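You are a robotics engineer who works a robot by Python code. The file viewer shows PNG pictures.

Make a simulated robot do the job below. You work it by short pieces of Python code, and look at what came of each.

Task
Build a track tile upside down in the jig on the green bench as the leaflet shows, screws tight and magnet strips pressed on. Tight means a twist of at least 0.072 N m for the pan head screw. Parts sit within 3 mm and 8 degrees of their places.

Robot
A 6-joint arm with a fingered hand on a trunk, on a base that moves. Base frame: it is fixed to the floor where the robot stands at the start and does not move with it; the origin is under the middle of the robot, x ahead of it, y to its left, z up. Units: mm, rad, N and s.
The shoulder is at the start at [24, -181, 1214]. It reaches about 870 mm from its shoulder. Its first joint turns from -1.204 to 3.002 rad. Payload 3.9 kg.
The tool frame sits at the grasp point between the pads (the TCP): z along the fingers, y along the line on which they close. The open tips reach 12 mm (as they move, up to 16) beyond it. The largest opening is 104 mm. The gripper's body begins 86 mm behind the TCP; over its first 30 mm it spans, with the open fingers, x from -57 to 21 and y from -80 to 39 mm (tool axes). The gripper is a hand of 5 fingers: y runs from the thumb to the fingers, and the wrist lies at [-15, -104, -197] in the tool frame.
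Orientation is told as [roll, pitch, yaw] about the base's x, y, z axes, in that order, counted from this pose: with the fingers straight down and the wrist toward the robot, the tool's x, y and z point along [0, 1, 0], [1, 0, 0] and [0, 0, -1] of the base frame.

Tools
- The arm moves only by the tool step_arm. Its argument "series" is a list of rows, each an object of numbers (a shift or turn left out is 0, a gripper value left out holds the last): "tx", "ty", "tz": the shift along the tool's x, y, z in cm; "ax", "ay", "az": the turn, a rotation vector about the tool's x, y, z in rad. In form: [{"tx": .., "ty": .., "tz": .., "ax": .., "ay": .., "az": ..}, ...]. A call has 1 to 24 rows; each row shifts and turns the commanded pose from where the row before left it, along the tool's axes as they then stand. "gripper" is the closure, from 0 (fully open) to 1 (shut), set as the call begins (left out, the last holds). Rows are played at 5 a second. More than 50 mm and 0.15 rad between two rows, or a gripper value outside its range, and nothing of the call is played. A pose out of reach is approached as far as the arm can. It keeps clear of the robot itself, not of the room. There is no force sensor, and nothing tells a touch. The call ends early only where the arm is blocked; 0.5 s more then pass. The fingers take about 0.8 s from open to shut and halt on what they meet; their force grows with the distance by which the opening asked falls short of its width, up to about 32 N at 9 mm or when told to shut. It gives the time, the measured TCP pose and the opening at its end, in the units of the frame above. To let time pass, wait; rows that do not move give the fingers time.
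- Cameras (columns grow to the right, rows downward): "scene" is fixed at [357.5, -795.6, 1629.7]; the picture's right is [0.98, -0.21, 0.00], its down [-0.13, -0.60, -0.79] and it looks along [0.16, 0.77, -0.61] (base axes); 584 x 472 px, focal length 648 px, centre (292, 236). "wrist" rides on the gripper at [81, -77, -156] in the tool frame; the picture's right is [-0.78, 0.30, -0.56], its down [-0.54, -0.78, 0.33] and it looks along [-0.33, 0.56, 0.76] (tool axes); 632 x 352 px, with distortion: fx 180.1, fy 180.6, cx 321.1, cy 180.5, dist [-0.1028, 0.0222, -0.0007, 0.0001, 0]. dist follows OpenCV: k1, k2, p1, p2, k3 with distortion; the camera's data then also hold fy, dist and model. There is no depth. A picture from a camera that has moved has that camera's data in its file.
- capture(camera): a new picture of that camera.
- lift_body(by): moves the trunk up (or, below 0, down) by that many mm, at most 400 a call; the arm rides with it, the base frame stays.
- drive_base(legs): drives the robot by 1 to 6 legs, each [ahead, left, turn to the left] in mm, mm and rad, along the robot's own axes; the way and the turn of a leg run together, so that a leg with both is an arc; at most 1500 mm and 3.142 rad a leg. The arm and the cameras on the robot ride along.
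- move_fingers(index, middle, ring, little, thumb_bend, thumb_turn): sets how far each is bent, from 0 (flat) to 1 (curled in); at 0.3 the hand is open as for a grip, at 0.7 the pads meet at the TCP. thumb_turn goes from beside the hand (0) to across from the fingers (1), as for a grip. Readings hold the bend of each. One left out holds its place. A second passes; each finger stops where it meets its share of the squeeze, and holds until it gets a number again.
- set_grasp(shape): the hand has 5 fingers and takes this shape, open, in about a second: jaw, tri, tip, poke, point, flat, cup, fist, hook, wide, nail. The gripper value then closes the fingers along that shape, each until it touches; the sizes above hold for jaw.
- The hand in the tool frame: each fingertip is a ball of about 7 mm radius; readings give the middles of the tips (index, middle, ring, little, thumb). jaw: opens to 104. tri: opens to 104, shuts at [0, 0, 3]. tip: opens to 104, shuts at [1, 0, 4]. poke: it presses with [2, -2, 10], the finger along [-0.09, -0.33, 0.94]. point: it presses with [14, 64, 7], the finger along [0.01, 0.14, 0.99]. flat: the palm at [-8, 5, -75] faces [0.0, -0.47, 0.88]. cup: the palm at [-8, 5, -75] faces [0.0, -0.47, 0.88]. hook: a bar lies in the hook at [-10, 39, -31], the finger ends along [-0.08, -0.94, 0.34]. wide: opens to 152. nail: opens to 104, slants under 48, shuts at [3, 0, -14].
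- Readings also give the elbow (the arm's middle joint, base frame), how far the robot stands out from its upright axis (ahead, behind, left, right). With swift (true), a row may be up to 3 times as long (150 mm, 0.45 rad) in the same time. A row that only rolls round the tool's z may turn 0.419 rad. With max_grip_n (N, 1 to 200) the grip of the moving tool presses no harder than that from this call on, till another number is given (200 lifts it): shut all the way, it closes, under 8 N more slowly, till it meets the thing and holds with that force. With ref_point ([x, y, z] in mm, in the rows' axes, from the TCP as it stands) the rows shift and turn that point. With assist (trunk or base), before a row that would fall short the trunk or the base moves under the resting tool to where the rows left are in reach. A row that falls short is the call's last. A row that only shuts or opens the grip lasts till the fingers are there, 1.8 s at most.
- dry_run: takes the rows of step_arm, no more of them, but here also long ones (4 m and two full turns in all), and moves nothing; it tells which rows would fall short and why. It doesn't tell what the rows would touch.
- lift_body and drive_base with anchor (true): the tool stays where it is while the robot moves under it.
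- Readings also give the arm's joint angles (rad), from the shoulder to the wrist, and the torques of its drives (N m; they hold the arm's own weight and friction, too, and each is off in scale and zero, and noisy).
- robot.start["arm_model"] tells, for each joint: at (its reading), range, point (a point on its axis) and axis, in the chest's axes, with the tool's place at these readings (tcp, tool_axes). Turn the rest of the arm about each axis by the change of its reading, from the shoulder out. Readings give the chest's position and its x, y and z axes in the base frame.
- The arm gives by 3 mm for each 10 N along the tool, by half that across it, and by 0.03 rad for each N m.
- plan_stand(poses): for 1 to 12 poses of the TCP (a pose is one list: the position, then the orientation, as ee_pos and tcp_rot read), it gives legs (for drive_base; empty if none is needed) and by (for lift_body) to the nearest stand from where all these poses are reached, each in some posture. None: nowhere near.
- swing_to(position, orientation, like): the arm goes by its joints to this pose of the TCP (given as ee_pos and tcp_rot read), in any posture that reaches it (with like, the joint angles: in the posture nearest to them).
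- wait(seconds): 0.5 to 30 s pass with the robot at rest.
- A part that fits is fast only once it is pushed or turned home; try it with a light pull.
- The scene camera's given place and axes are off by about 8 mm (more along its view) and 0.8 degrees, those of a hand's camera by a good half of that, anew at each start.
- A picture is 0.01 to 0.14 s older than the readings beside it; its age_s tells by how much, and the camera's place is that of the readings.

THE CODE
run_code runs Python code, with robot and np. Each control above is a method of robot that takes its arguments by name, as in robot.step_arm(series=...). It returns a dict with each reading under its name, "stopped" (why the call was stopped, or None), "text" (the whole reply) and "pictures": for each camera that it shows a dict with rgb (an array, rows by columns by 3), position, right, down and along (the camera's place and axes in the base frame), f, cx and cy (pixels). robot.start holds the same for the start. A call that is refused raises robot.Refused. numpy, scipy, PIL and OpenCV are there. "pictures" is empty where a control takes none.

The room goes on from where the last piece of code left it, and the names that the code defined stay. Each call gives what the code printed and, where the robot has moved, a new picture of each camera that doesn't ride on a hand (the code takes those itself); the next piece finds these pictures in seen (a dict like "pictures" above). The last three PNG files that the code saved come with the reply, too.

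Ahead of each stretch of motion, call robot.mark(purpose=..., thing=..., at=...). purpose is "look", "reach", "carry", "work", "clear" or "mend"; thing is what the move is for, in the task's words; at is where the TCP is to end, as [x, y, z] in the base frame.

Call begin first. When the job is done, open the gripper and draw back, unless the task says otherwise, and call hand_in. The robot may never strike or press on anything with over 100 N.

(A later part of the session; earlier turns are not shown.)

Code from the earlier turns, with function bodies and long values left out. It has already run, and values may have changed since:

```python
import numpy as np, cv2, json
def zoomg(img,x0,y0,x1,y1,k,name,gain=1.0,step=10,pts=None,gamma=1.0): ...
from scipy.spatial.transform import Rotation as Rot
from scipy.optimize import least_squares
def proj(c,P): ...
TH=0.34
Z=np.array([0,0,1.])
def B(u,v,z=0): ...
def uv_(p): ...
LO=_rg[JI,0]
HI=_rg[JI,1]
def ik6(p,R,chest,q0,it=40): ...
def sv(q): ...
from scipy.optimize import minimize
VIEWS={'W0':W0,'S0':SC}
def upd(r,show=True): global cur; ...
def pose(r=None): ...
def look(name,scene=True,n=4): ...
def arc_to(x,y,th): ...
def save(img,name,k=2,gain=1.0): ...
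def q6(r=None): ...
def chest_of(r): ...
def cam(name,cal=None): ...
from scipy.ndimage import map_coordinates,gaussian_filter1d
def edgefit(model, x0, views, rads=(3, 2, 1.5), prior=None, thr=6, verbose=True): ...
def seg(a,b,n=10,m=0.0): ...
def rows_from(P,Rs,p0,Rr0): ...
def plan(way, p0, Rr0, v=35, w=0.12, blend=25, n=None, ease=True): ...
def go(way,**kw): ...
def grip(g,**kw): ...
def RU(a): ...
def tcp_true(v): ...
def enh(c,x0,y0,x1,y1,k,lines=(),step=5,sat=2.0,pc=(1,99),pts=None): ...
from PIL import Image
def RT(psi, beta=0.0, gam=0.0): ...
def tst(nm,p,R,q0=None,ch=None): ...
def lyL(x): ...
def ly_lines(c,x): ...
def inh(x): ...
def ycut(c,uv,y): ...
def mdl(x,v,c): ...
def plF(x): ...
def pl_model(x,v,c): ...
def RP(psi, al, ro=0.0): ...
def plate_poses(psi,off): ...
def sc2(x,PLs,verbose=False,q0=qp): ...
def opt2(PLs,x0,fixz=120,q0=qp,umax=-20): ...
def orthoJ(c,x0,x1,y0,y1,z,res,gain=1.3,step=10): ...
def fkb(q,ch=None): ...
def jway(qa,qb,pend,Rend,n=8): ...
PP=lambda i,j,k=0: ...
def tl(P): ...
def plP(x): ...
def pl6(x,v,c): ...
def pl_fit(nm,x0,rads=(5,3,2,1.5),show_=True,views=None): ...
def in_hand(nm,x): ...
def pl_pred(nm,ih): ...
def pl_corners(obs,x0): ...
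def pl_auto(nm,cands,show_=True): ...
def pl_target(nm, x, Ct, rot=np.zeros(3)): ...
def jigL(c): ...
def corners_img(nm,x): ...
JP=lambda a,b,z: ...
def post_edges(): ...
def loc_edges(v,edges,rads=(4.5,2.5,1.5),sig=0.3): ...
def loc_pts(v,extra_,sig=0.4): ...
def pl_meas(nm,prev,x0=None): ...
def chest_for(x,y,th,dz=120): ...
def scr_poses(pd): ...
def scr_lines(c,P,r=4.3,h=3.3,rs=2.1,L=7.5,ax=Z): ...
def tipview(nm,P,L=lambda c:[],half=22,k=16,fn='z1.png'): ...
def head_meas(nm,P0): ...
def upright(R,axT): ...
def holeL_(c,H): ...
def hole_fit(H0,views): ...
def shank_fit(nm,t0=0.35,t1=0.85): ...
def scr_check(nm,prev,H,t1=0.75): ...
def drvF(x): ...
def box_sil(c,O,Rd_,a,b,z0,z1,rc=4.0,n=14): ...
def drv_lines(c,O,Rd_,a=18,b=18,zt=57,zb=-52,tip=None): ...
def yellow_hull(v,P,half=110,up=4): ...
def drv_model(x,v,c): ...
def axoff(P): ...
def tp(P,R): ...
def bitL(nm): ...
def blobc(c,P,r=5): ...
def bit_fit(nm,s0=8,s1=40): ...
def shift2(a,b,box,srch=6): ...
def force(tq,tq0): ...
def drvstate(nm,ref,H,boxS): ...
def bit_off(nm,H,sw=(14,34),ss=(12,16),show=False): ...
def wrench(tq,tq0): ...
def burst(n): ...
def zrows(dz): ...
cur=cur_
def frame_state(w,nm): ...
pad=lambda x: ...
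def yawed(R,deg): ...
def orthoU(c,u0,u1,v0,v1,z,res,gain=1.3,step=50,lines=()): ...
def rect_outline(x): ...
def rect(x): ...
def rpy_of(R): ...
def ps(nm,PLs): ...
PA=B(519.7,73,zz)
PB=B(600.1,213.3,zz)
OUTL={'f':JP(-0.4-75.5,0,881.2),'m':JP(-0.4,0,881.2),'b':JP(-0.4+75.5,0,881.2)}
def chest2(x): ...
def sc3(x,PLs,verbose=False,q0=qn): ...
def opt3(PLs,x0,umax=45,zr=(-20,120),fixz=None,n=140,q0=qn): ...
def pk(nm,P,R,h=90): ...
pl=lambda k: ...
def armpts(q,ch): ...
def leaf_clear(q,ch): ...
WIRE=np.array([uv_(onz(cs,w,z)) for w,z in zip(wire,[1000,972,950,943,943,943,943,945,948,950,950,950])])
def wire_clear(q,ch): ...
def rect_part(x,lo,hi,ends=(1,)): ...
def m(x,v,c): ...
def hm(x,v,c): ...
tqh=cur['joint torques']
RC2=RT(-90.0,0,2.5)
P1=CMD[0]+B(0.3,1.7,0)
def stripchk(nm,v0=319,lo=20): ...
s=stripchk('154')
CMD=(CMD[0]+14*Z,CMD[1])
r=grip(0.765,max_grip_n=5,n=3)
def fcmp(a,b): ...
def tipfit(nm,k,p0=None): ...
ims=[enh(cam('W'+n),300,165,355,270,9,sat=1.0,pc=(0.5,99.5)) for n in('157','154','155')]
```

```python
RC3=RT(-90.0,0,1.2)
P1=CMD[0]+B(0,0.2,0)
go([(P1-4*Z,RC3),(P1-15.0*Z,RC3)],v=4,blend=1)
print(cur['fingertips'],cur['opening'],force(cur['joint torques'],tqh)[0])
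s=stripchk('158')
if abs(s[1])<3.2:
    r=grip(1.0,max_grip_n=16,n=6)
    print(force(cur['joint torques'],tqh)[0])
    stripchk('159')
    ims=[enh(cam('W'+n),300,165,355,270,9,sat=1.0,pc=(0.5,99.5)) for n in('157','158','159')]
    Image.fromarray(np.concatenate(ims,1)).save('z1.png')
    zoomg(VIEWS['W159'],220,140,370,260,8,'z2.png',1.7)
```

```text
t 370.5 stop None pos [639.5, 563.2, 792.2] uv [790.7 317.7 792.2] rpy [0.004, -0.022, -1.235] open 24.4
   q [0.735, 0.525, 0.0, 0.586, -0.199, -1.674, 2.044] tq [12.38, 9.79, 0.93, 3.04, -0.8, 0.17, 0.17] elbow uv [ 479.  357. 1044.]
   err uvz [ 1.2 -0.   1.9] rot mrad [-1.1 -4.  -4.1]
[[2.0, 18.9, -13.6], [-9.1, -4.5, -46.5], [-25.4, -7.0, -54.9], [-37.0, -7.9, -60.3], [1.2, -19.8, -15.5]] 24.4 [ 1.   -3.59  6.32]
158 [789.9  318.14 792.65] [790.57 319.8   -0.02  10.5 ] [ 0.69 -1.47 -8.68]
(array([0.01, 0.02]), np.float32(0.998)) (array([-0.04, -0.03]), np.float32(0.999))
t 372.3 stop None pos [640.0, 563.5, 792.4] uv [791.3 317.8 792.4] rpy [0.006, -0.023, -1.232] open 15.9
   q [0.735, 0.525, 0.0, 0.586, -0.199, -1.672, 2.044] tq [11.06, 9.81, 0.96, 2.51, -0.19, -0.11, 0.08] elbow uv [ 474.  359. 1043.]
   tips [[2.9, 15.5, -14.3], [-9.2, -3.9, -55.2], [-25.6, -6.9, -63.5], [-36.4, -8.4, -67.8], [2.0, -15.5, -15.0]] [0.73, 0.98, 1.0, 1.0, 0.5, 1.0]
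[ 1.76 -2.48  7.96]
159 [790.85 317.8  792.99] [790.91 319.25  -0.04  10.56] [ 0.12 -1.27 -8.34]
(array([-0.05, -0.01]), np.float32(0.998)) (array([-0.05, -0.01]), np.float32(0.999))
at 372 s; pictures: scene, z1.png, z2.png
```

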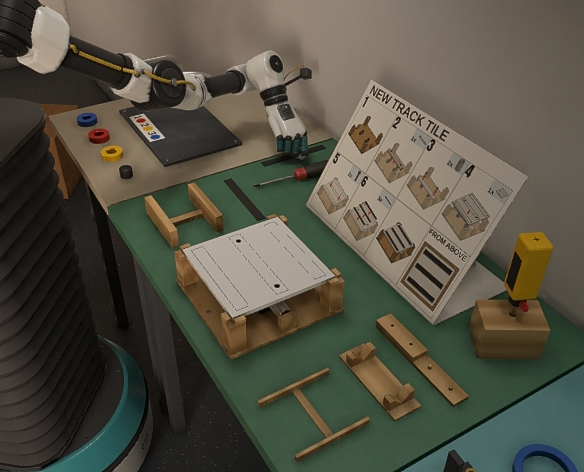

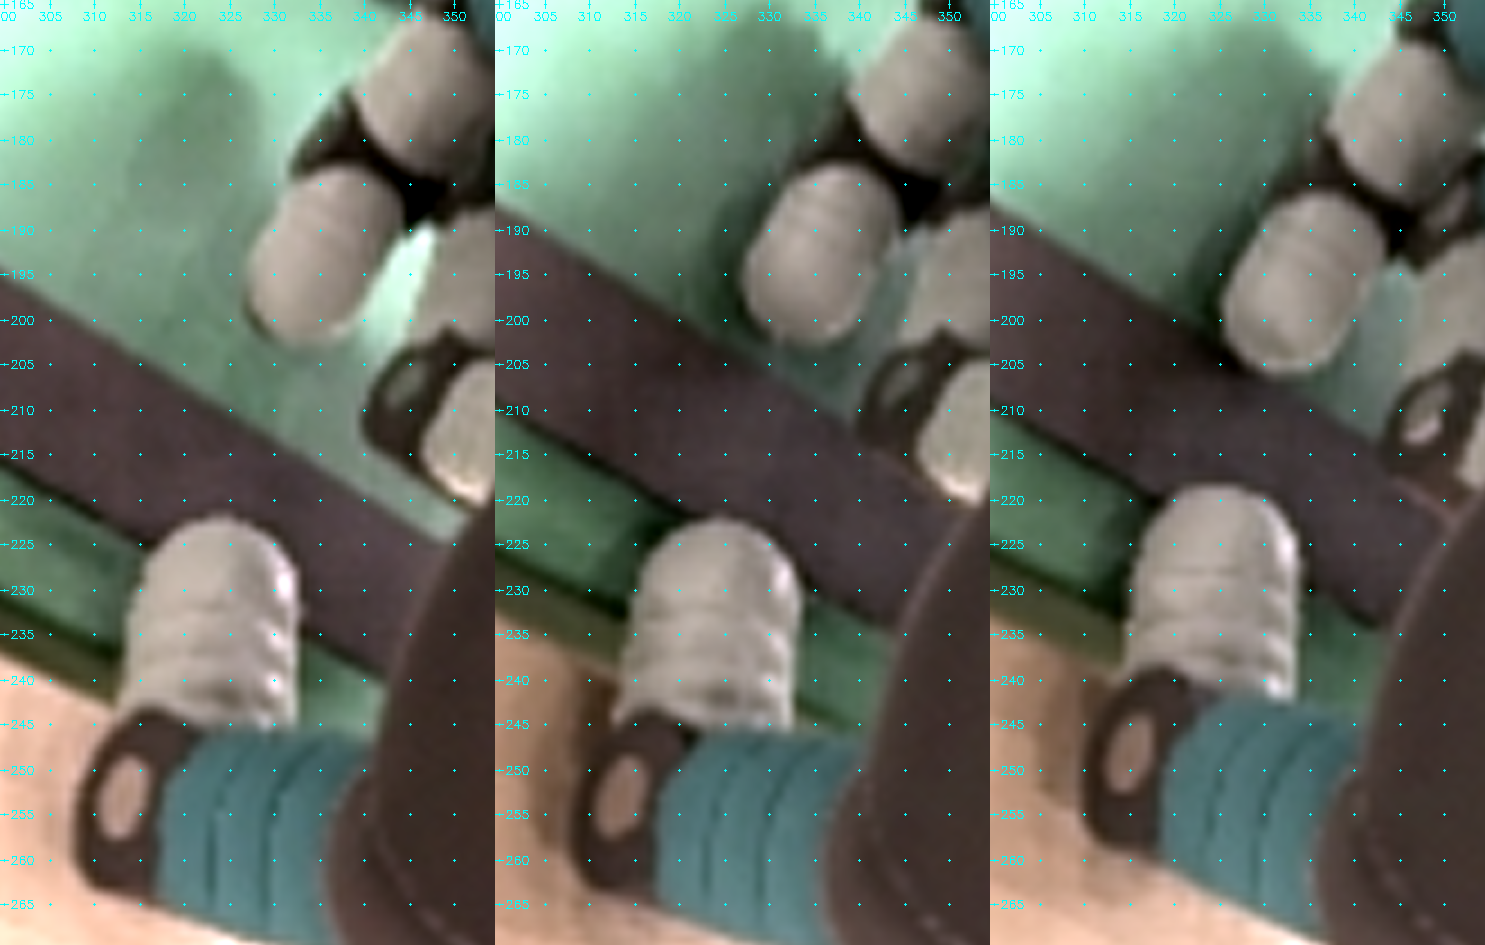

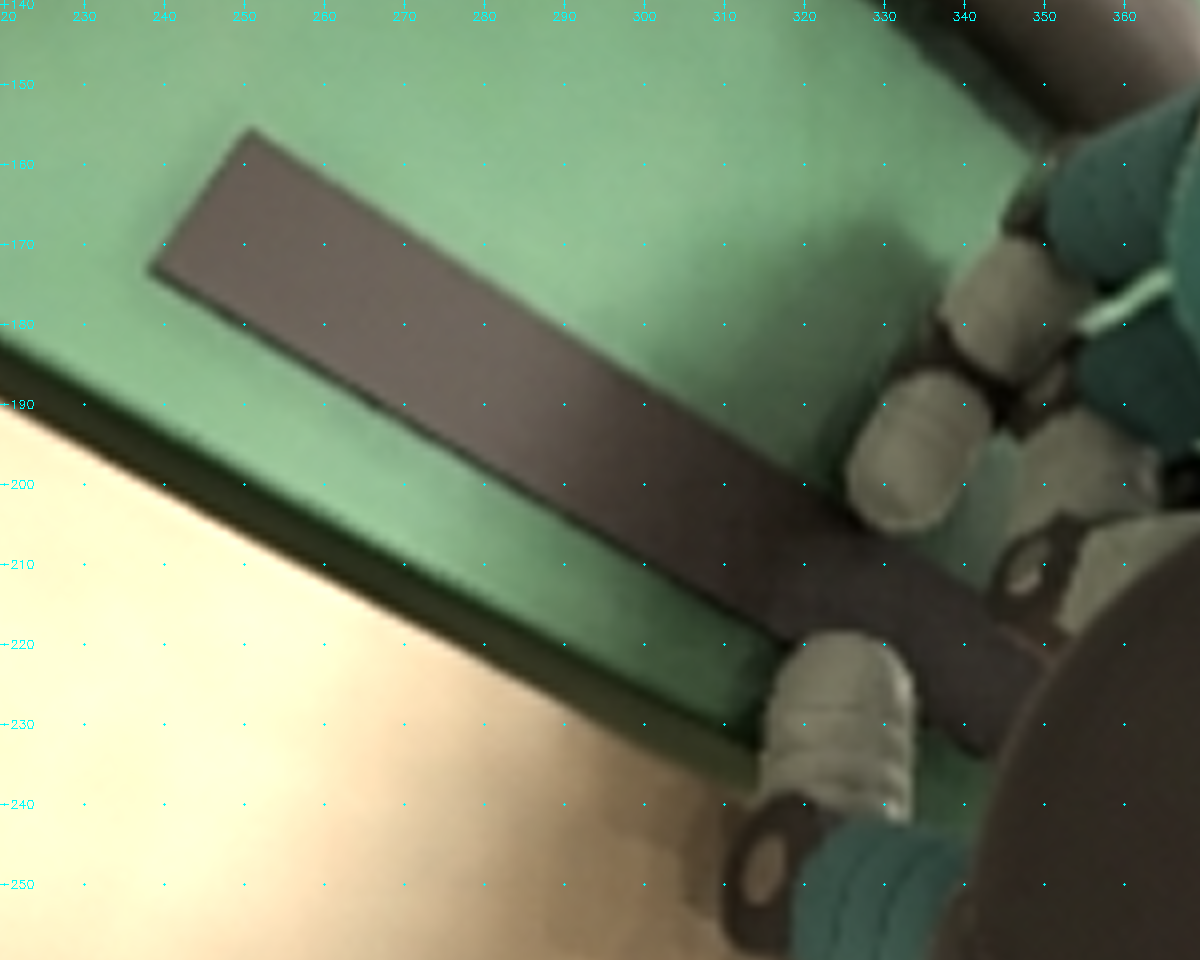

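```python
r=robot.step_arm(series=zrows([2,2]));upd(r);CMD=(CMD[0]+4*Z,CMD[1])
print(cur['fingertips'][0],cur['fingertips'][4],cur['opening'],force(cur['joint torques'],tqh)[0])
stripchk('160')
if cur['opening']>13:
    r=robot.step_arm(series=zrows([3,3]));upd(r);CMD=(CMD[0]+6*Z,CMD[1])
    print(cur['fingertips'][0],cur['fingertips'][4],cur['opening'],force(cur['joint torques'],tqh)[0])
stripchk('161')
ims=[enh(cam('W'+n),300,165,355,270,9,sat=1.0,pc=(0.5,99.5)) for n in('159','160','161')]
Image.fromarray(np.concatenate(ims,1)).save('z1.png')
zoomg(VIEWS['W161'],220,140,370,260,8,'z2.png',1.7)
```

```text
t 372.9 stop None pos [640.3, 564.5, 793.3] uv [791.9 318.7 793.3] rpy [0.005, -0.023, -1.232] open 14.9
   q [0.731, 0.527, 0.0, 0.597, -0.195, -1.681, 2.04] tq [14.1, 11.25, 1.03, 4.1, -1.58, -0.36, 0.12] elbow uv [ 474.  357. 1043.]
[3.6, 15.1, -12.8] [2.0, -15.5, -15.0] 14.9 [ 2.7  -3.62  0.48]
160 [790.06 318.89 792.84] [790.07 320.82  -0.15  10.52] [ 0.05 -1.76 -8.49]
(array([-0.04, -0.02]), np.float32(0.998)) (array([-0.05, -0.02]), np.float32(0.999))
t 373.7 stop None pos [638.7, 564.8, 798.7] uv [790.5 319.5 798.7] rpy [0.0, -0.02, -1.233] open 13.5
   q [0.709, 0.532, 0.0, 0.649, -0.185, -1.716, 2.037] tq [14.59, 14.5, 0.69, 4.29, -2.05, -0.28, 0.18] elbow uv [ 475.  352. 1038.]
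[3.4, 13.9, -12.7] [2.0, -15.1, -15.1] 13.5 [ 0.17 -0.54 -1.43]
161 [788.13 318.42 800.03] [788.58 316.7   -0.11  10.42] [ 0.46  1.75 -1.23]
(array([0.23, 0.03]), np.float32(0.93)) (array([-0.02, -0.19]), np.float32(0.937))
at 374 s; pictures: scene, z1.png, z2.png
```

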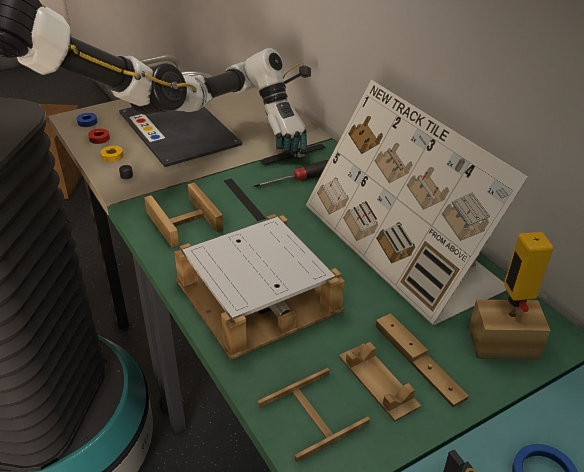

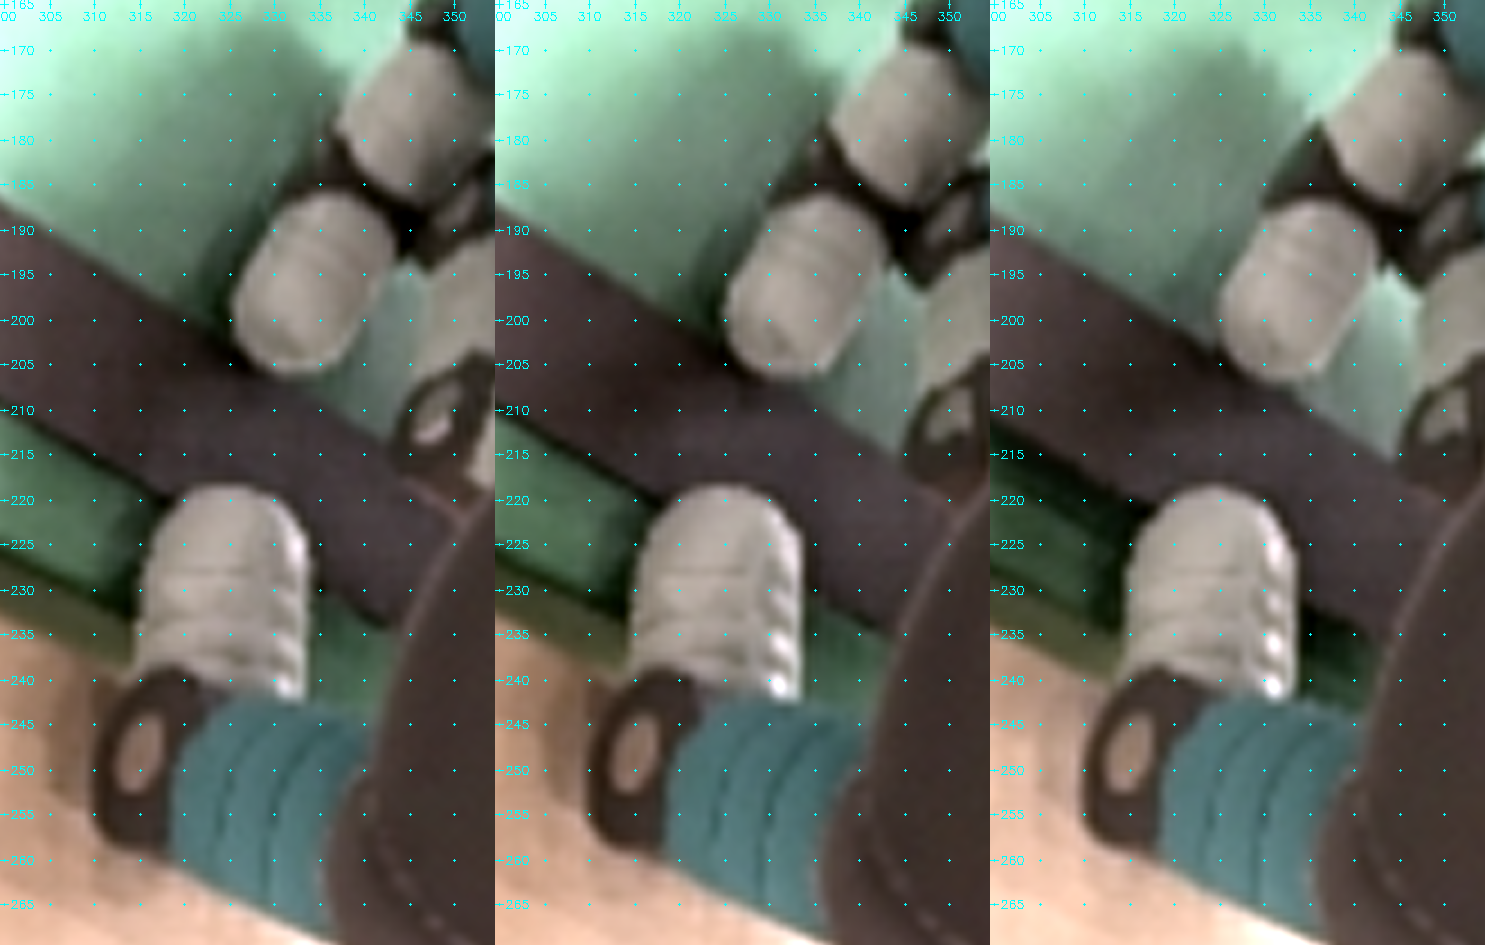

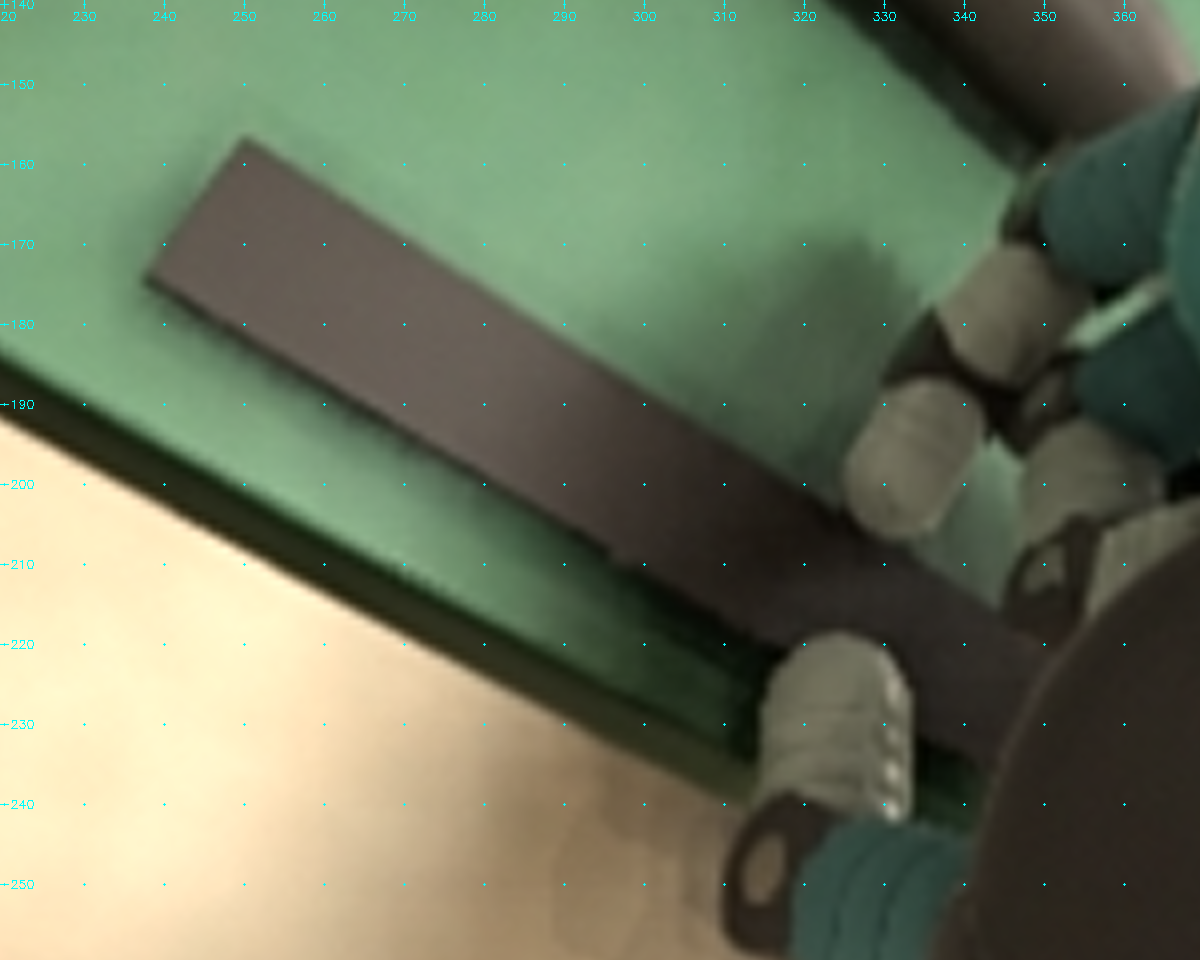

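```python
robot.mark(purpose='carry',thing='far magnet strip',at=list(OUTL['b']))
r=robot.step_arm(series=zrows([4,6,4,0,0,0]));upd(r);CMD=(CMD[0]+14*Z,CMD[1])
print(cur['fingertips'][0],cur['fingertips'][4],cur['opening'])
look('162')
def inhand(nm,x0=(0.3,-1.5,0,0,0),zt=-8.4,lo=20,verbose=True):
    # strip pose in the tool frame from the wrist picture: x,y,yaw,pitch,(halfwidth)
    p,R=tcp_true('W'+nm)
    def m(x,v,c):
        Rs=R@Rot.from_euler('zy',[x[2],x[3]],degrees=True).as_matrix();o=p+R@np.array([x[0],x[1],zt]);a,b=Rs[:,0],Rs[:,1];w=10.5
        return [seg(o+lo*a+s*w*b,o+84*a+s*w*b,24) for s in(-1,1)]+[seg(o+88.3*a-w*b,o+88.3*a+w*b,6,0.25)]
    x=edgefit(m,x0[:4],['W'+nm],rads=(4,2,1.2),thr=3,verbose=verbose,prior=[1.0,5,10,20]);return x
for n in('159','160','161','162'): print(n,inhand(n,verbose=False).round(2),tipfit(n,0)[0],tipfit(n,4)[0])
zoomg(VIEWS['W162'],220,140,370,260,8,'z1.png',1.7)
zoomg(VIEWS['S162'],255,110,335,175,12,'z2.png',1.6)
```

```text
t 375.0 stop None pos [639.7, 563.1, 813.9] uv [790.9 317.5 813.9] rpy [0.0, -0.02, -1.233] open 13.5
   q [0.693, 0.546, 0.0, 0.721, -0.173, -1.772, 2.021] tq [14.08, 14.77, 0.84, 4.38, -1.94, -0.33, 0.17] elbow uv [ 473.  348. 1035.]
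[3.4, 13.9, -12.7] [2.0, -15.1, -15.1] 13.5
159 [ 0.19 -1.33  0.41 -1.19] [332.33 199.11] [324.95 227.5 ]
160 [ 0.2  -1.7   0.57 -1.33] [332.04 199.54] [324.73 227.57]
161 [ 2.3  -1.8   4.63 -9.53] [331.98 199.87] [324.24 227.87]
162 [ 1.98 -2.22  4.33 -8.58] [329.54 199.29] [324.3  227.88]
at 375 s; pictures: scene, z1.png, z2.png
```

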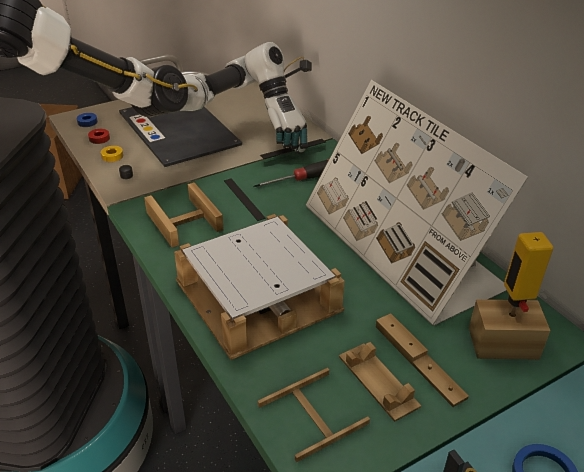

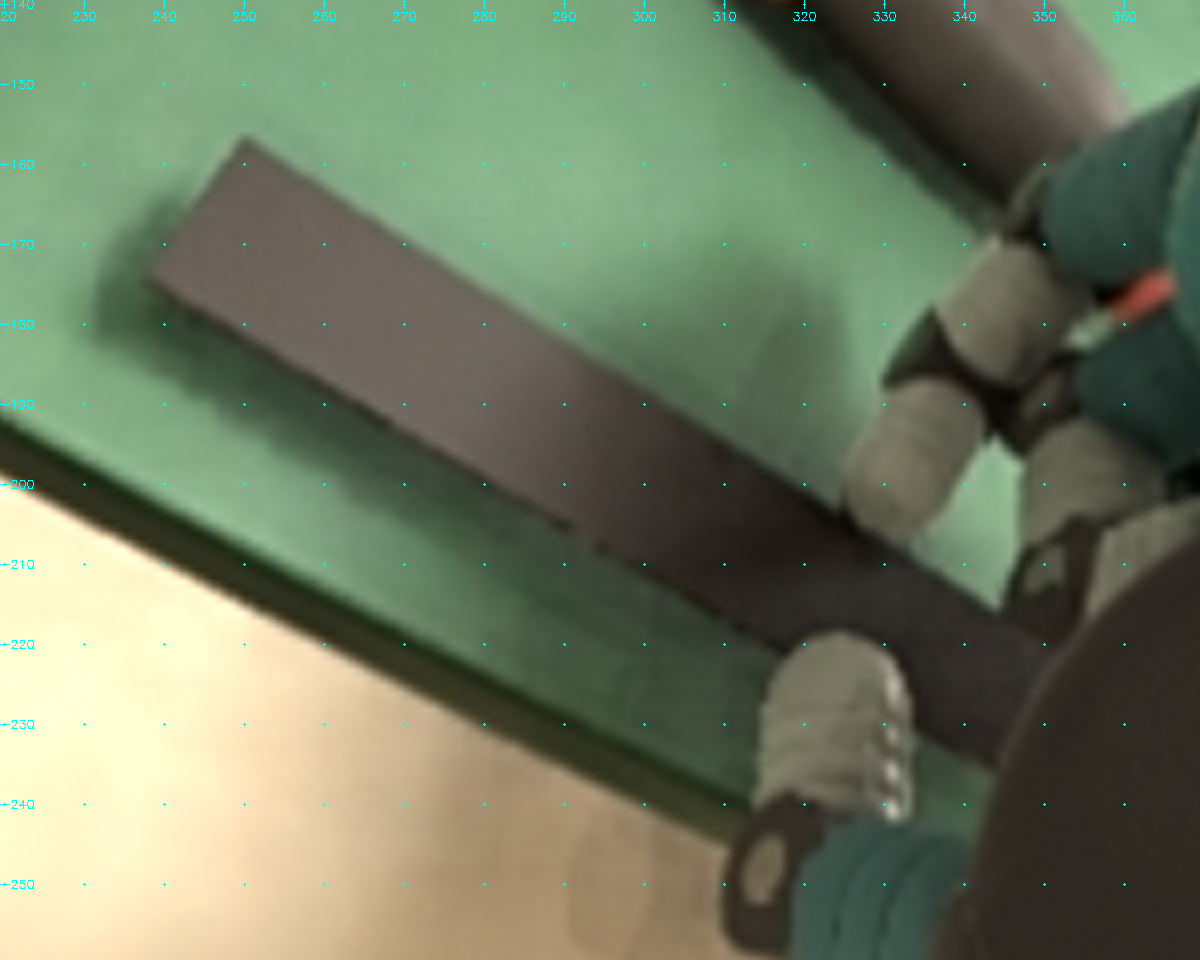

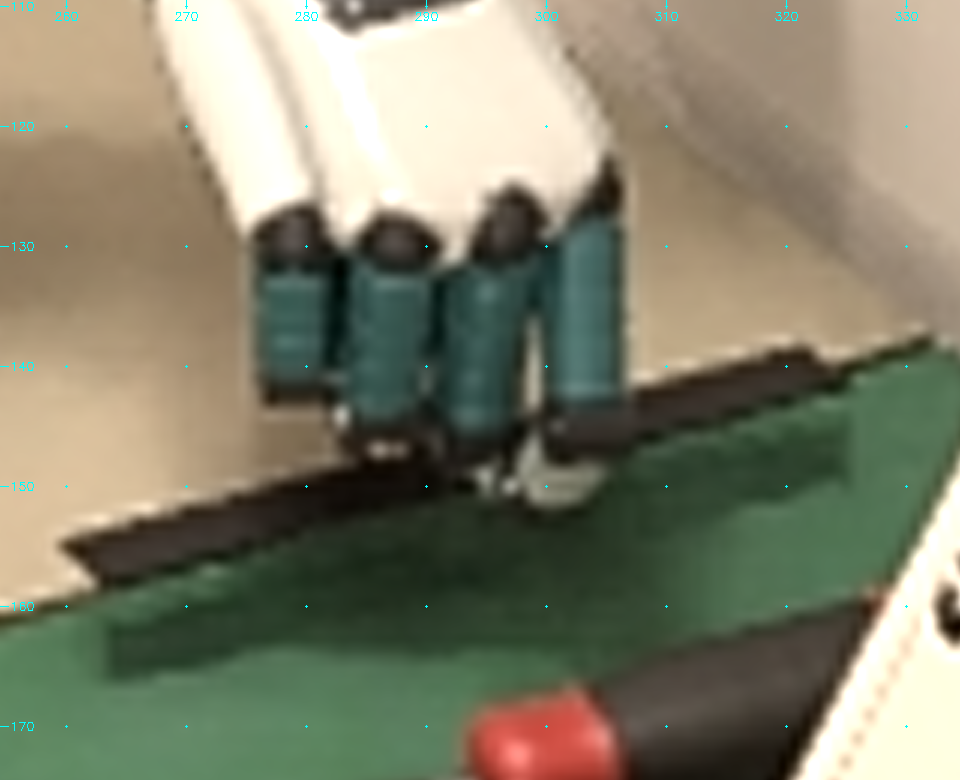

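```python
x0,y0,t0=cur['robot x, y, heading'];xc=np.r_[uv_(np.array([x0,y0,0]))[:2],t0-TH,25];print(xc,uv_(chest2(xc)[0]),uv_(chest_of(cur)[0]))
PLs=pk('A',PA-7*Z,RT(-92.7,0,1.2),100)+pk('B',PB-7*Z,RT(-1.6,0,1.2),100)+[(k,OUTL[k]+d*Z,RT(0.6)) for k in 'bmf' for d in(-10,40)]
s,xL=opt3(PLs,[-50,418,-0.06,25],fixz=25,umax=45,n=80);print(s,xL);sc3(xL,PLs,True)
def chain(P,R,verbose=False):
    q=q6();sc=9
    for t in np.linspace(0,1,6):
        x=xc+(xL-xc)*t;ch=chest2(x);q,e=ik6(P,R,ch,q,40);el=armpts(q,ch)[2]
        s=min(np.minimum(q-LO,HI-q).min(),sv(q)/200,(np.hypot(*(el[:2]-x[:2]))-210)/200,(wire_clear(q,ch)-70)/100) if e<0.5 else -e/100
        if verbose: print(q.round(2),'e%.1f sv%d'%(e,sv(q)),el.round(),round(wire_clear(q,ch)))
        sc=min(sc,s)
    return sc
res=[]
for u in(580,620,660):
  for v in(200,250,300):
    for psi in(-10,-30,-50):
        res.append((round(chain(B(u,v,885),RT(psi,0,1.2)),2),u,v,psi))
print(sorted(res)[::-1][:10])
```

```text
[ 64.62 402.17   0.89  25.  ] [  56.14  385.43 1242.3 ] [  55.89  386.8  1241.9 ]
0.272 [-54.   413.67  -0.05  25.  ]
   A [ 0.81 -0.05  0.64 -0.7  -1.47  1.69] e0.0 sv54 elbow [ 210.  234. 1026.] rad 319
   A^ [ 0.83 -0.05  0.94 -0.71 -1.71  1.49] e0.0 sv80 elbow [ 213.  236. 1030.] rad 321
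   B [ 0.71 -0.11  0.94 -0.12 -0.95  0.05] e0.0 sv83 elbow [ 187.  257. 1003.] rad 287
   B^ [ 0.75 -0.13  1.2  -0.11 -1.25  0.02] e0.0 sv104 elbow [ 196.  261. 1013.] rad 293
   b [ 0.86  0.45  0.88  0.54 -1.13 -0.38] e0.0 sv54 elbow [ 186.   75. 1061.] rad 415
   b [ 0.88  0.47  0.99  0.54 -1.26 -0.33] e0.0 sv62 elbow [ 187.   68. 1068.] rad 421
   m [ 0.5   0.61  1.36  0.69 -1.22 -0.19] e0.0 sv82 elbow [  94.   35. 1013.] rad 407
   m [ 0.54  0.65  1.45  0.71 -1.33 -0.14] e0.0 sv79 elbow [  99.   23. 1027.] rad 419
   f [ 0.15  0.86  1.69  0.86 -1.11  0.03] e0.0 sv68 elbow [  -4.  -21. 1031.] rad 437
   f [ 0.16  0.96  1.77  0.93 -1.16  0.11] e0.0 sv54 elbow [  -5.  -43. 1060.] rad 459
[(np.float64(-0.11), 620, 300, -50), (np.float64(-0.24), 660, 300, -50), (np.float64(-0.36), 580, 300, -50), (np.float64(-1.05), 580, 200, -50), (np.float64(-1.25), 620, 200, -30), (np.float64(-1.41), 580, 200, -30), (np.float64(-2.05), 580, 200, -10), (np.float64(-2.12), 660, 200, -10), (np.float64(-2.29), 620, 200, -10), (np.float64(-2.51), 580, 250, -10)]
at 375 s; pictures: none, as the robot has not moved
```

```python
chL=chest2(xL);chC=chest_of(cur)
qb0=np.array([0.6,0.6,1.3,0.6,-1.3,-0.2])
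for (u,v,z,psi) in[(556,-77,935,0),(500,-100,935,0),(450,-130,935,0),(450,-130,935,-20),(420,-130,935,-20),(420,-100,935,-30),(400,-150,935,-40)]:
    q,e=ik6(B(u,v,z),RT(psi,0,1.2),chL,qb0,50)
    p,R=fkb(q,chC);ps_=np.degrees(np.arctan2(*uv_(R[:,1])[[1,0]]))
    tr=[uv_(fkb(q,chest2(xc+(xL-xc)*t))[0])[:2].round().tolist() for t in(0.25,0.5,0.75)]
    print((u,v,z,psi),q.round(2),'e%.1f sv%d'%(e,sv(q)),'start',uv_(p).round(),round(ps_),'wire',round(wire_clear(q,chC)),'leaf',round(min(leaf_clear(q,chest2(xc+(xL-xc)*t)) for t in np.linspace(0,1,9))),tr)
```

```text
(556, -77, 935, 0) [ 0.86  0.49  1.05  0.54 -1.27 -0.3 ] e0.0 sv66 start [822. 604. 937.] 54 wire 92 leaf 156 [[817.0, 428.0], [772.0, 247.0], [683.0, 76.0]]
(500, -100, 935, 0) [ 0.65  0.64  1.31  0.71 -1.32 -0.21] e0.0 sv75 start [807. 546. 936.] 54 wire 133 leaf 174 [[790.0, 374.0], [732.0, 202.0], [634.0, 41.0]]
(450, -130, 935, 0) [ 0.47  0.83  1.45  0.9  -1.25 -0.15] e0.0 sv66 start [801. 488. 936.] 54 wire 193 leaf 168 [[771.0, 319.0], [701.0, 152.0], [593.0, -0.0]]
(450, -130, 935, -20) [ 0.43  0.76  1.53  0.58 -1.29  0.26] e0.0 sv72 start [801. 488. 936.] 34 wire 170 leaf 188 [[771.0, 319.0], [701.0, 152.0], [593.0, -0.0]]
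(420, -130, 935, -20) [ 0.27  0.89  1.66  0.68 -1.23  0.38] e0.0 sv60 start [784. 464. 936.] 34 wire 177 leaf 202 [[748.0, 299.0], [674.0, 138.0], [563.0, -7.0]]
(420, -100, 935, -30) [ 0.28  0.77  1.75  0.45 -1.38  0.57] e0.0 sv65 start [760. 481. 936.] 24 wire 156 leaf 233 [[729.0, 322.0], [661.0, 165.0], [556.0, 22.0]]
(400, -150, 935, -40) [ 0.24  0.87  1.69  0.46 -1.34  0.73] e0.0 sv58 start [788. 436. 935.] 14 wire 176 leaf 212 [[746.0, 271.0], [666.0, 112.0], [549.0, -31.0]]
at 375 s; pictures: none, as the robot has not moved
```

```python
for h in(0.1,0.2):
    f=lambda y:-sc3([y[0]*100,y[1]*100,h,25],PLs)
    s=minimize(f,[-0.7,3.2],method='Nelder-Mead',options={'maxfev':45,'initial_simplex':np.array([[-0.7,3.2],[-0.4,3.2],[-0.7,2.8]])})
    x=np.r_[s.x*100,h,25];print(-s.fun,x.round(2));sc3(x,PLs,True)
    q,e=ik6(B(775,330,935),RT(30,0,1.2),chC,qb0,60);p,R=fkb(q,chest2(x));print('   start q',q.round(2),e,sv(q),'end',uv_(p).round(),np.degrees(np.arctan2(*uv_(R[:,1])[[1,0]])).round())
```

```text
0.2113878377774121 [-92.29 300.46   0.1   25.  ]
   A [ 0.88 -0.09  0.52 -0.7  -1.54  1.87] e0.0 sv42 elbow [ 208.  177. 1044.] rad 325
   A^ [ 0.87 -0.09  0.86 -0.73 -1.8   1.66] e0.0 sv72 elbow [ 206.  180. 1043.] rad 322
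   B [ 0.78 -0.15  0.77 -0.29 -0.88  0.31] e0.0 sv67 elbow [ 184.  196. 1021.] rad 296
   B^ [ 0.81 -0.17  1.07 -0.26 -1.19  0.22] e0.0 sv93 elbow [ 188.  203. 1028.] rad 297
   b [ 0.66  0.45  1.2   0.43 -1.2  -0.08] e0.0 sv84 elbow [ 157.   -1. 1017.] rad 391
   b [ 0.7   0.48  1.29  0.44 -1.32 -0.05] e0.0 sv86 elbow [ 164.   -8. 1028.] rad 401
   m [ 0.34  0.59  1.6   0.53 -1.26  0.11] e0.0 sv88 elbow [ 75. -51. 990.] rad 389
   m [ 0.39  0.65  1.68  0.58 -1.37  0.15] e0.0 sv78 elbow [  85.  -64. 1005.] rad 405
   f [-0.    0.84  1.91  0.63 -1.14  0.37] e0.0 sv60 elbow [  -9. -120. 1021.] rad 429
   f [-0.    0.99  2.    0.73 -1.18  0.48] e0.0 sv42 elbow [  -4. -150. 1060.] rad 459
   start q [-0.38  1.61  1.87  1.19 -0.62  0.69] 160.42962165380803 15.417177667264369 end [ 397. -133.  933.] -2.0
0.16815366959108938 [-108.09  240.97    0.2    25.  ]
   A [ 0.93 -0.08  0.43 -0.68 -1.56  1.98] e0.0 sv33 elbow [ 213.  149. 1057.] rad 334
   A^ [ 0.9  -0.09  0.81 -0.71 -1.84  1.75] e0.0 sv67 elbow [ 207.  150. 1050.] rad 328
   B [ 0.83 -0.14  0.67 -0.37 -0.85  0.46] e0.0 sv57 elbow [ 188.  164. 1033.] rad 306
   B^ [ 0.84 -0.16  0.99 -0.32 -1.16  0.34] e0.0 sv86 elbow [ 188.  170. 1036.] rad 305
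   b [ 0.57  0.47  1.32  0.38 -1.22  0.07] e0.0 sv92 elbow [ 150.  -44. 1003.] rad 384
   b [ 0.61  0.5   1.4   0.4  -1.35  0.1 ] e0.0 sv90 elbow [ 159.  -51. 1015.] rad 396
   m [ 0.27  0.6   1.7   0.46 -1.27  0.26] e0.0 sv84 elbow [ 74. -98. 984.] rad 385
   m [ 0.31  0.66  1.78  0.52 -1.39  0.31] e0.0 sv72 elbow [  86. -112. 1000.] rad 403
   f [-0.08  0.83  2.    0.52 -1.17  0.54] e0.0 sv54 elbow [   1. -171. 1018.] rad 426
   f [-0.09  1.02  2.09  0.63 -1.2   0.68] e0.0 sv33 elbow [  12. -206. 1067.] rad 463
   start q [-0.38  1.61  1.87  1.19 -0.62  0.69] 160.42962165380803 15.417177667264369 end [ 422. -141.  933.] 4.0
at 375 s; pictures: none, as the robot has not moved
```

```python
Ps,Rs_=B(795,465,930),RT(24,0,1.2)
way=[(B(790,319,850),RT(-86,0,1.2)),(B(785,335,890),RT(-55,0,1.2)),(B(785,395,920),RT(-15,0,1.2)),(Ps,Rs_)]
P_,R__=plan(way,*CMD,22,0.11,25,None,True);q=q6()
for p,R in zip(P_,R__):
    q,e=ik6(p,R,chC,q,40)
    hand=np.array([uv_(p+R@np.array(k,float)) for k in[(81,-77,-156),(60,-77,-130),(0,-80,-116),(0,-56,-27),(88,0,-8),(-88,0,-8),(0,55,-45)]])
    print(uv_(p).round(),q.round(2),'e%.1f sv%d'%(e,sv(q)),'wire',round(wire_clear(q,chC)),round(np.linalg.norm(hand[:,None]-WIRE[None],axis=2).min()),'umax',hand[:,0].max().round())
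print([ (uv_(fkb(q,chest2(xc+(xL-xc)*t))[0]).round().tolist(),round(wire_clear(q,chest2(xc+(xL-xc)*t))),round(leaf_clear(q,chest2(xc+(xL-xc)*t)))) for t in np.linspace(0,1,7)])
print(robot.dry_run(series=rows_from(P_,R__,*CMD)[:24])['text'],len(P_))
```

```text
[790. 318. 825.] [ 0.68  0.56  0.76 -0.16 -1.79  1.99] e0.0 sv46 wire 98 155 umax 878.0
[790. 319. 844.] [ 0.65  0.58  0.86 -0.15 -1.84  1.94] e0.0 sv53 wire 107 153 umax 878.0
[789. 321. 856.] [ 0.6   0.59  0.98 -0.14 -1.86  1.87] e0.0 sv59 wire 113 147 umax 876.0
[788. 324. 863.] [ 0.54  0.61  1.08 -0.13 -1.86  1.8 ] e0.0 sv64 wire 118 141 umax 874.0
[787. 327. 871.] [ 0.5   0.62  1.17 -0.11 -1.86  1.73] e0.0 sv67 wire 123 136 umax 870.0
[786. 330. 878.] [ 0.45  0.64  1.26 -0.08 -1.84  1.66] e0.0 sv69 wire 130 132 umax 865.0
[786. 334. 886.] [ 0.41  0.67  1.34 -0.05 -1.83  1.59] e0.0 sv69 wire 137 129 umax 860.0
[785. 340. 892.] [ 0.37  0.68  1.4  -0.03 -1.8   1.53] e0.0 sv68 wire 143 127 umax 855.0
[785. 348. 896.] [ 0.35  0.69  1.45 -0.01 -1.77  1.46] e0.0 sv68 wire 147 124 umax 849.0
[785. 357. 901.] [ 0.33  0.71  1.5   0.02 -1.74  1.4 ] e0.0 sv68 wire 151 121 umax 842.0
[785. 366. 905.] [ 0.31  0.72  1.54  0.04 -1.7   1.33] e0.0 sv67 wire 154 118 umax 835.0
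[785. 374. 910.] [ 0.29  0.73  1.58  0.08 -1.66  1.27] e0.0 sv66 wire 156 113 umax 832.0
[785. 383. 914.] [ 0.28  0.75  1.61  0.12 -1.62  1.2 ] e0.0 sv64 wire 158 109 umax 835.0
[785. 392. 918.] [ 0.27  0.77  1.63  0.16 -1.58  1.13] e0.0 sv63 wire 160 105 umax 837.0
[786. 402. 921.] [ 0.26  0.78  1.65  0.2  -1.54  1.06] e0.0 sv63 wire 162 102 umax 839.0
[787. 412. 922.] [ 0.26  0.79  1.66  0.24 -1.49  0.98] e0.0 sv63 wire 162 99 umax 841.0
[789. 423. 924.] [ 0.27  0.79  1.66  0.28 -1.44  0.89] e0.0 sv64 wire 163 97 umax 843.0
[790. 433. 925.] [ 0.28  0.79  1.65  0.33 -1.4   0.8 ] e0.0 sv65 wire 164 96 umax 844.0
[792. 444. 927.] [ 0.29  0.8   1.64  0.38 -1.36  0.7 ] e0.0 sv66 wire 166 96 umax 845.0
[793. 454. 928.] [ 0.31  0.8   1.63  0.44 -1.33  0.59] e0.0 sv67 wire 168 95 umax 845.0
[795. 462. 930.] [ 0.33  0.79  1.61  0.48 -1.31  0.51] e0.0 sv68 wire 169 90 umax 845.0
[795. 465. 930.] [ 0.34  0.79  1.6   0.5  -1.3   0.48] e0.0 sv69 wire 170 88 umax 844.0
[([794.0, 467.0, 929.0], 169, 311), ([776.0, 354.0, 929.0], 216, 238), ([739.0, 242.0, 929.0], 285, 197), ([685.0, 135.0, 929.0], 367, 222), ([614.0, 34.0, 929.0], 454, 285), ([528.0, -58.0, 929.0], 540, 359), ([428.0, -138.0, 929.0], 626, 443)]
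every row is in reach
fingertips at the last pose, as now bent (base frame): [[602.0, 717.0, 942.0], [598.0, 696.0, 986.0], [607.0, 683.0, 993.0], [614.0, 674.0, 998.0], [581.0, 696.0, 942.0]] 22
at 375 s; pictures: scene
```

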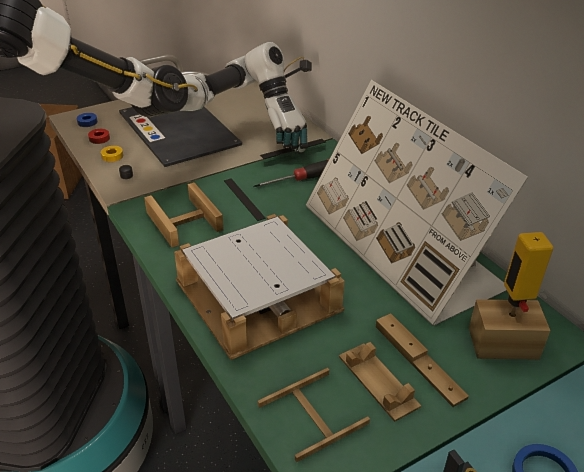

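```python
go(way,v=22,w=0.11,blend=25)
print(cur['fingertips'][0],cur['fingertips'][4],cur['opening'])
look('163',n=2)
print(inhand('163',verbose=True).round(2))
zoomg(VIEWS['W163'],220,140,370,260,8,'z1.png',1.3)
```

```text
t 379.8 stop None pos [594.8, 705.5, 929.8] uv [796.  466.8 929.8] rpy [0.001, -0.019, 0.755] open 13.4
   q [0.354, 0.78, 0.0, 1.611, 0.478, -1.325, 0.478] tq [11.96, 16.75, 0.79, 4.24, -1.63, 0.56, 0.15] elbow uv [ 462.  230. 1024.]
   err uvz [ 1.   1.8 -0.2] rot mrad [ 0.1  2.2 -3.9]
[3.4, 13.9, -12.7] [2.0, -15.1, -15.1] 13.4
W163 ['-0.00(24)', '0.00(24)', '0.02(6)']
[ 0.83 -2.17  2.13 -6.22]
at 380 s; pictures: scene, z1.png
```

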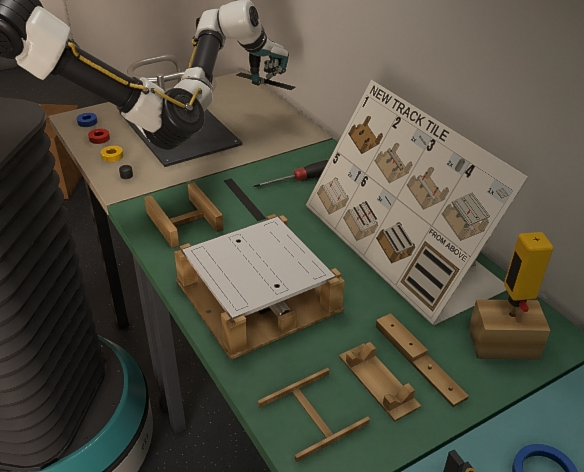

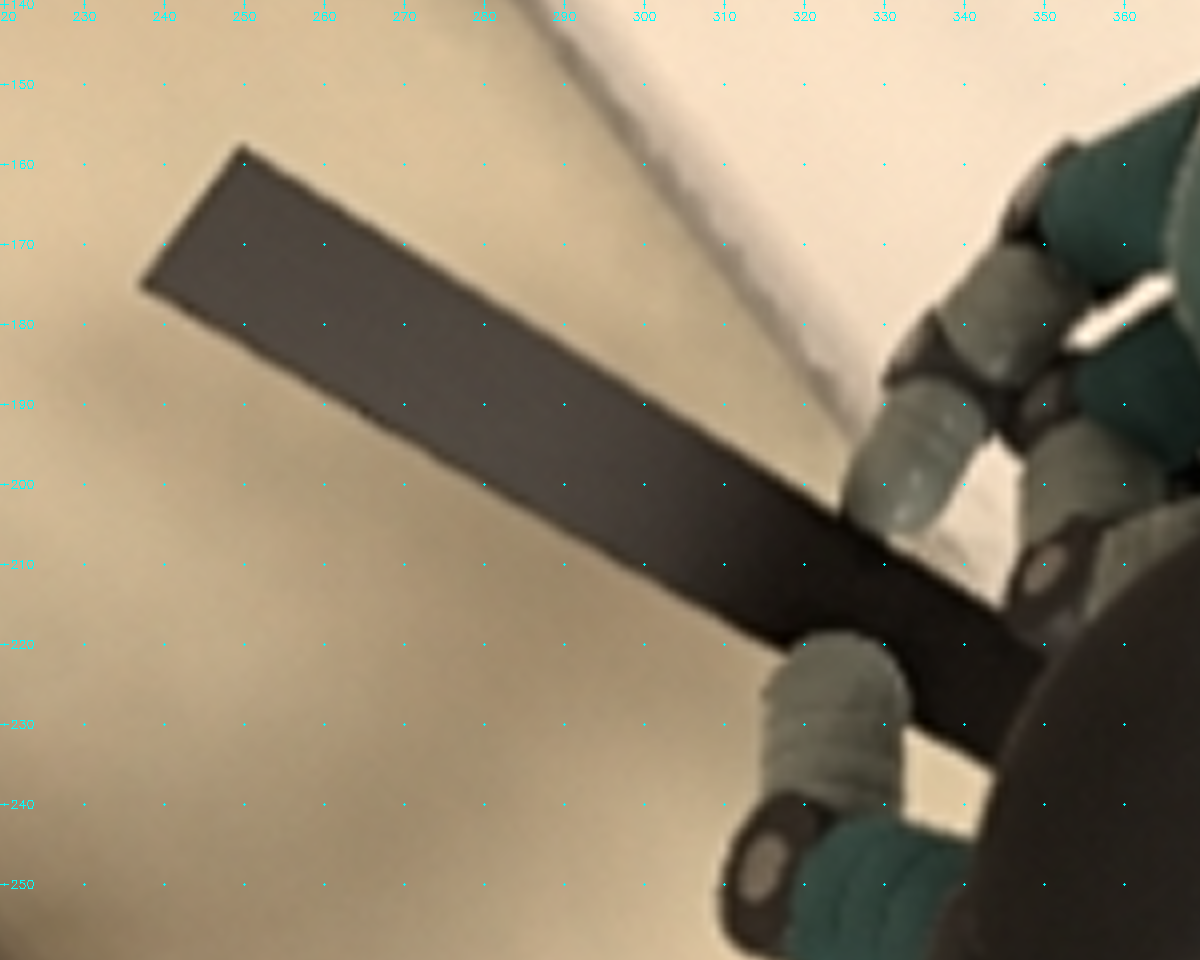

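```python
b=B(xL[0],xL[1]);leg=arc_to(b[0],b[1],TH+xL[2]);print(leg)
r=robot.drive_base(legs=[leg]);upd(r);CMD=pose()
x,y,t=cur['robot x, y, heading'];print(uv_(np.array([x,y,0])),t-TH,r['stopped'])
print(cur['fingertips'][0],cur['fingertips'][4],cur['opening'])
look('164')
save(VIEWS['W164']['rgb'],'z1.png',2,1.1)
zoomg(VIEWS['W164'],220,140,370,260,8,'z2.png',1.2)
```

```text
[-107.7879669449091, 60.67982508881879, -0.9417761641298348]
t 382.8 stop None pos [448.0, 11.3, 929.9] uv [ 426.1 -138.7  929.9] rpy [0.0, -0.02, -0.193] open 13.4
   q [0.354, 0.778, 0.0, 1.609, 0.476, -1.325, 0.478] tq [11.95, 16.92, 0.93, 3.99, -1.67, 0.54, 0.13] elbow uv [  42.   -2. 1027.]
[-52.74 418.23   0.  ] -0.067 None
[3.4, 13.9, -12.7] [1.7, -16.2, -15.3] 13.4
at 383 s; pictures: scene, z1.png, z2.png
```

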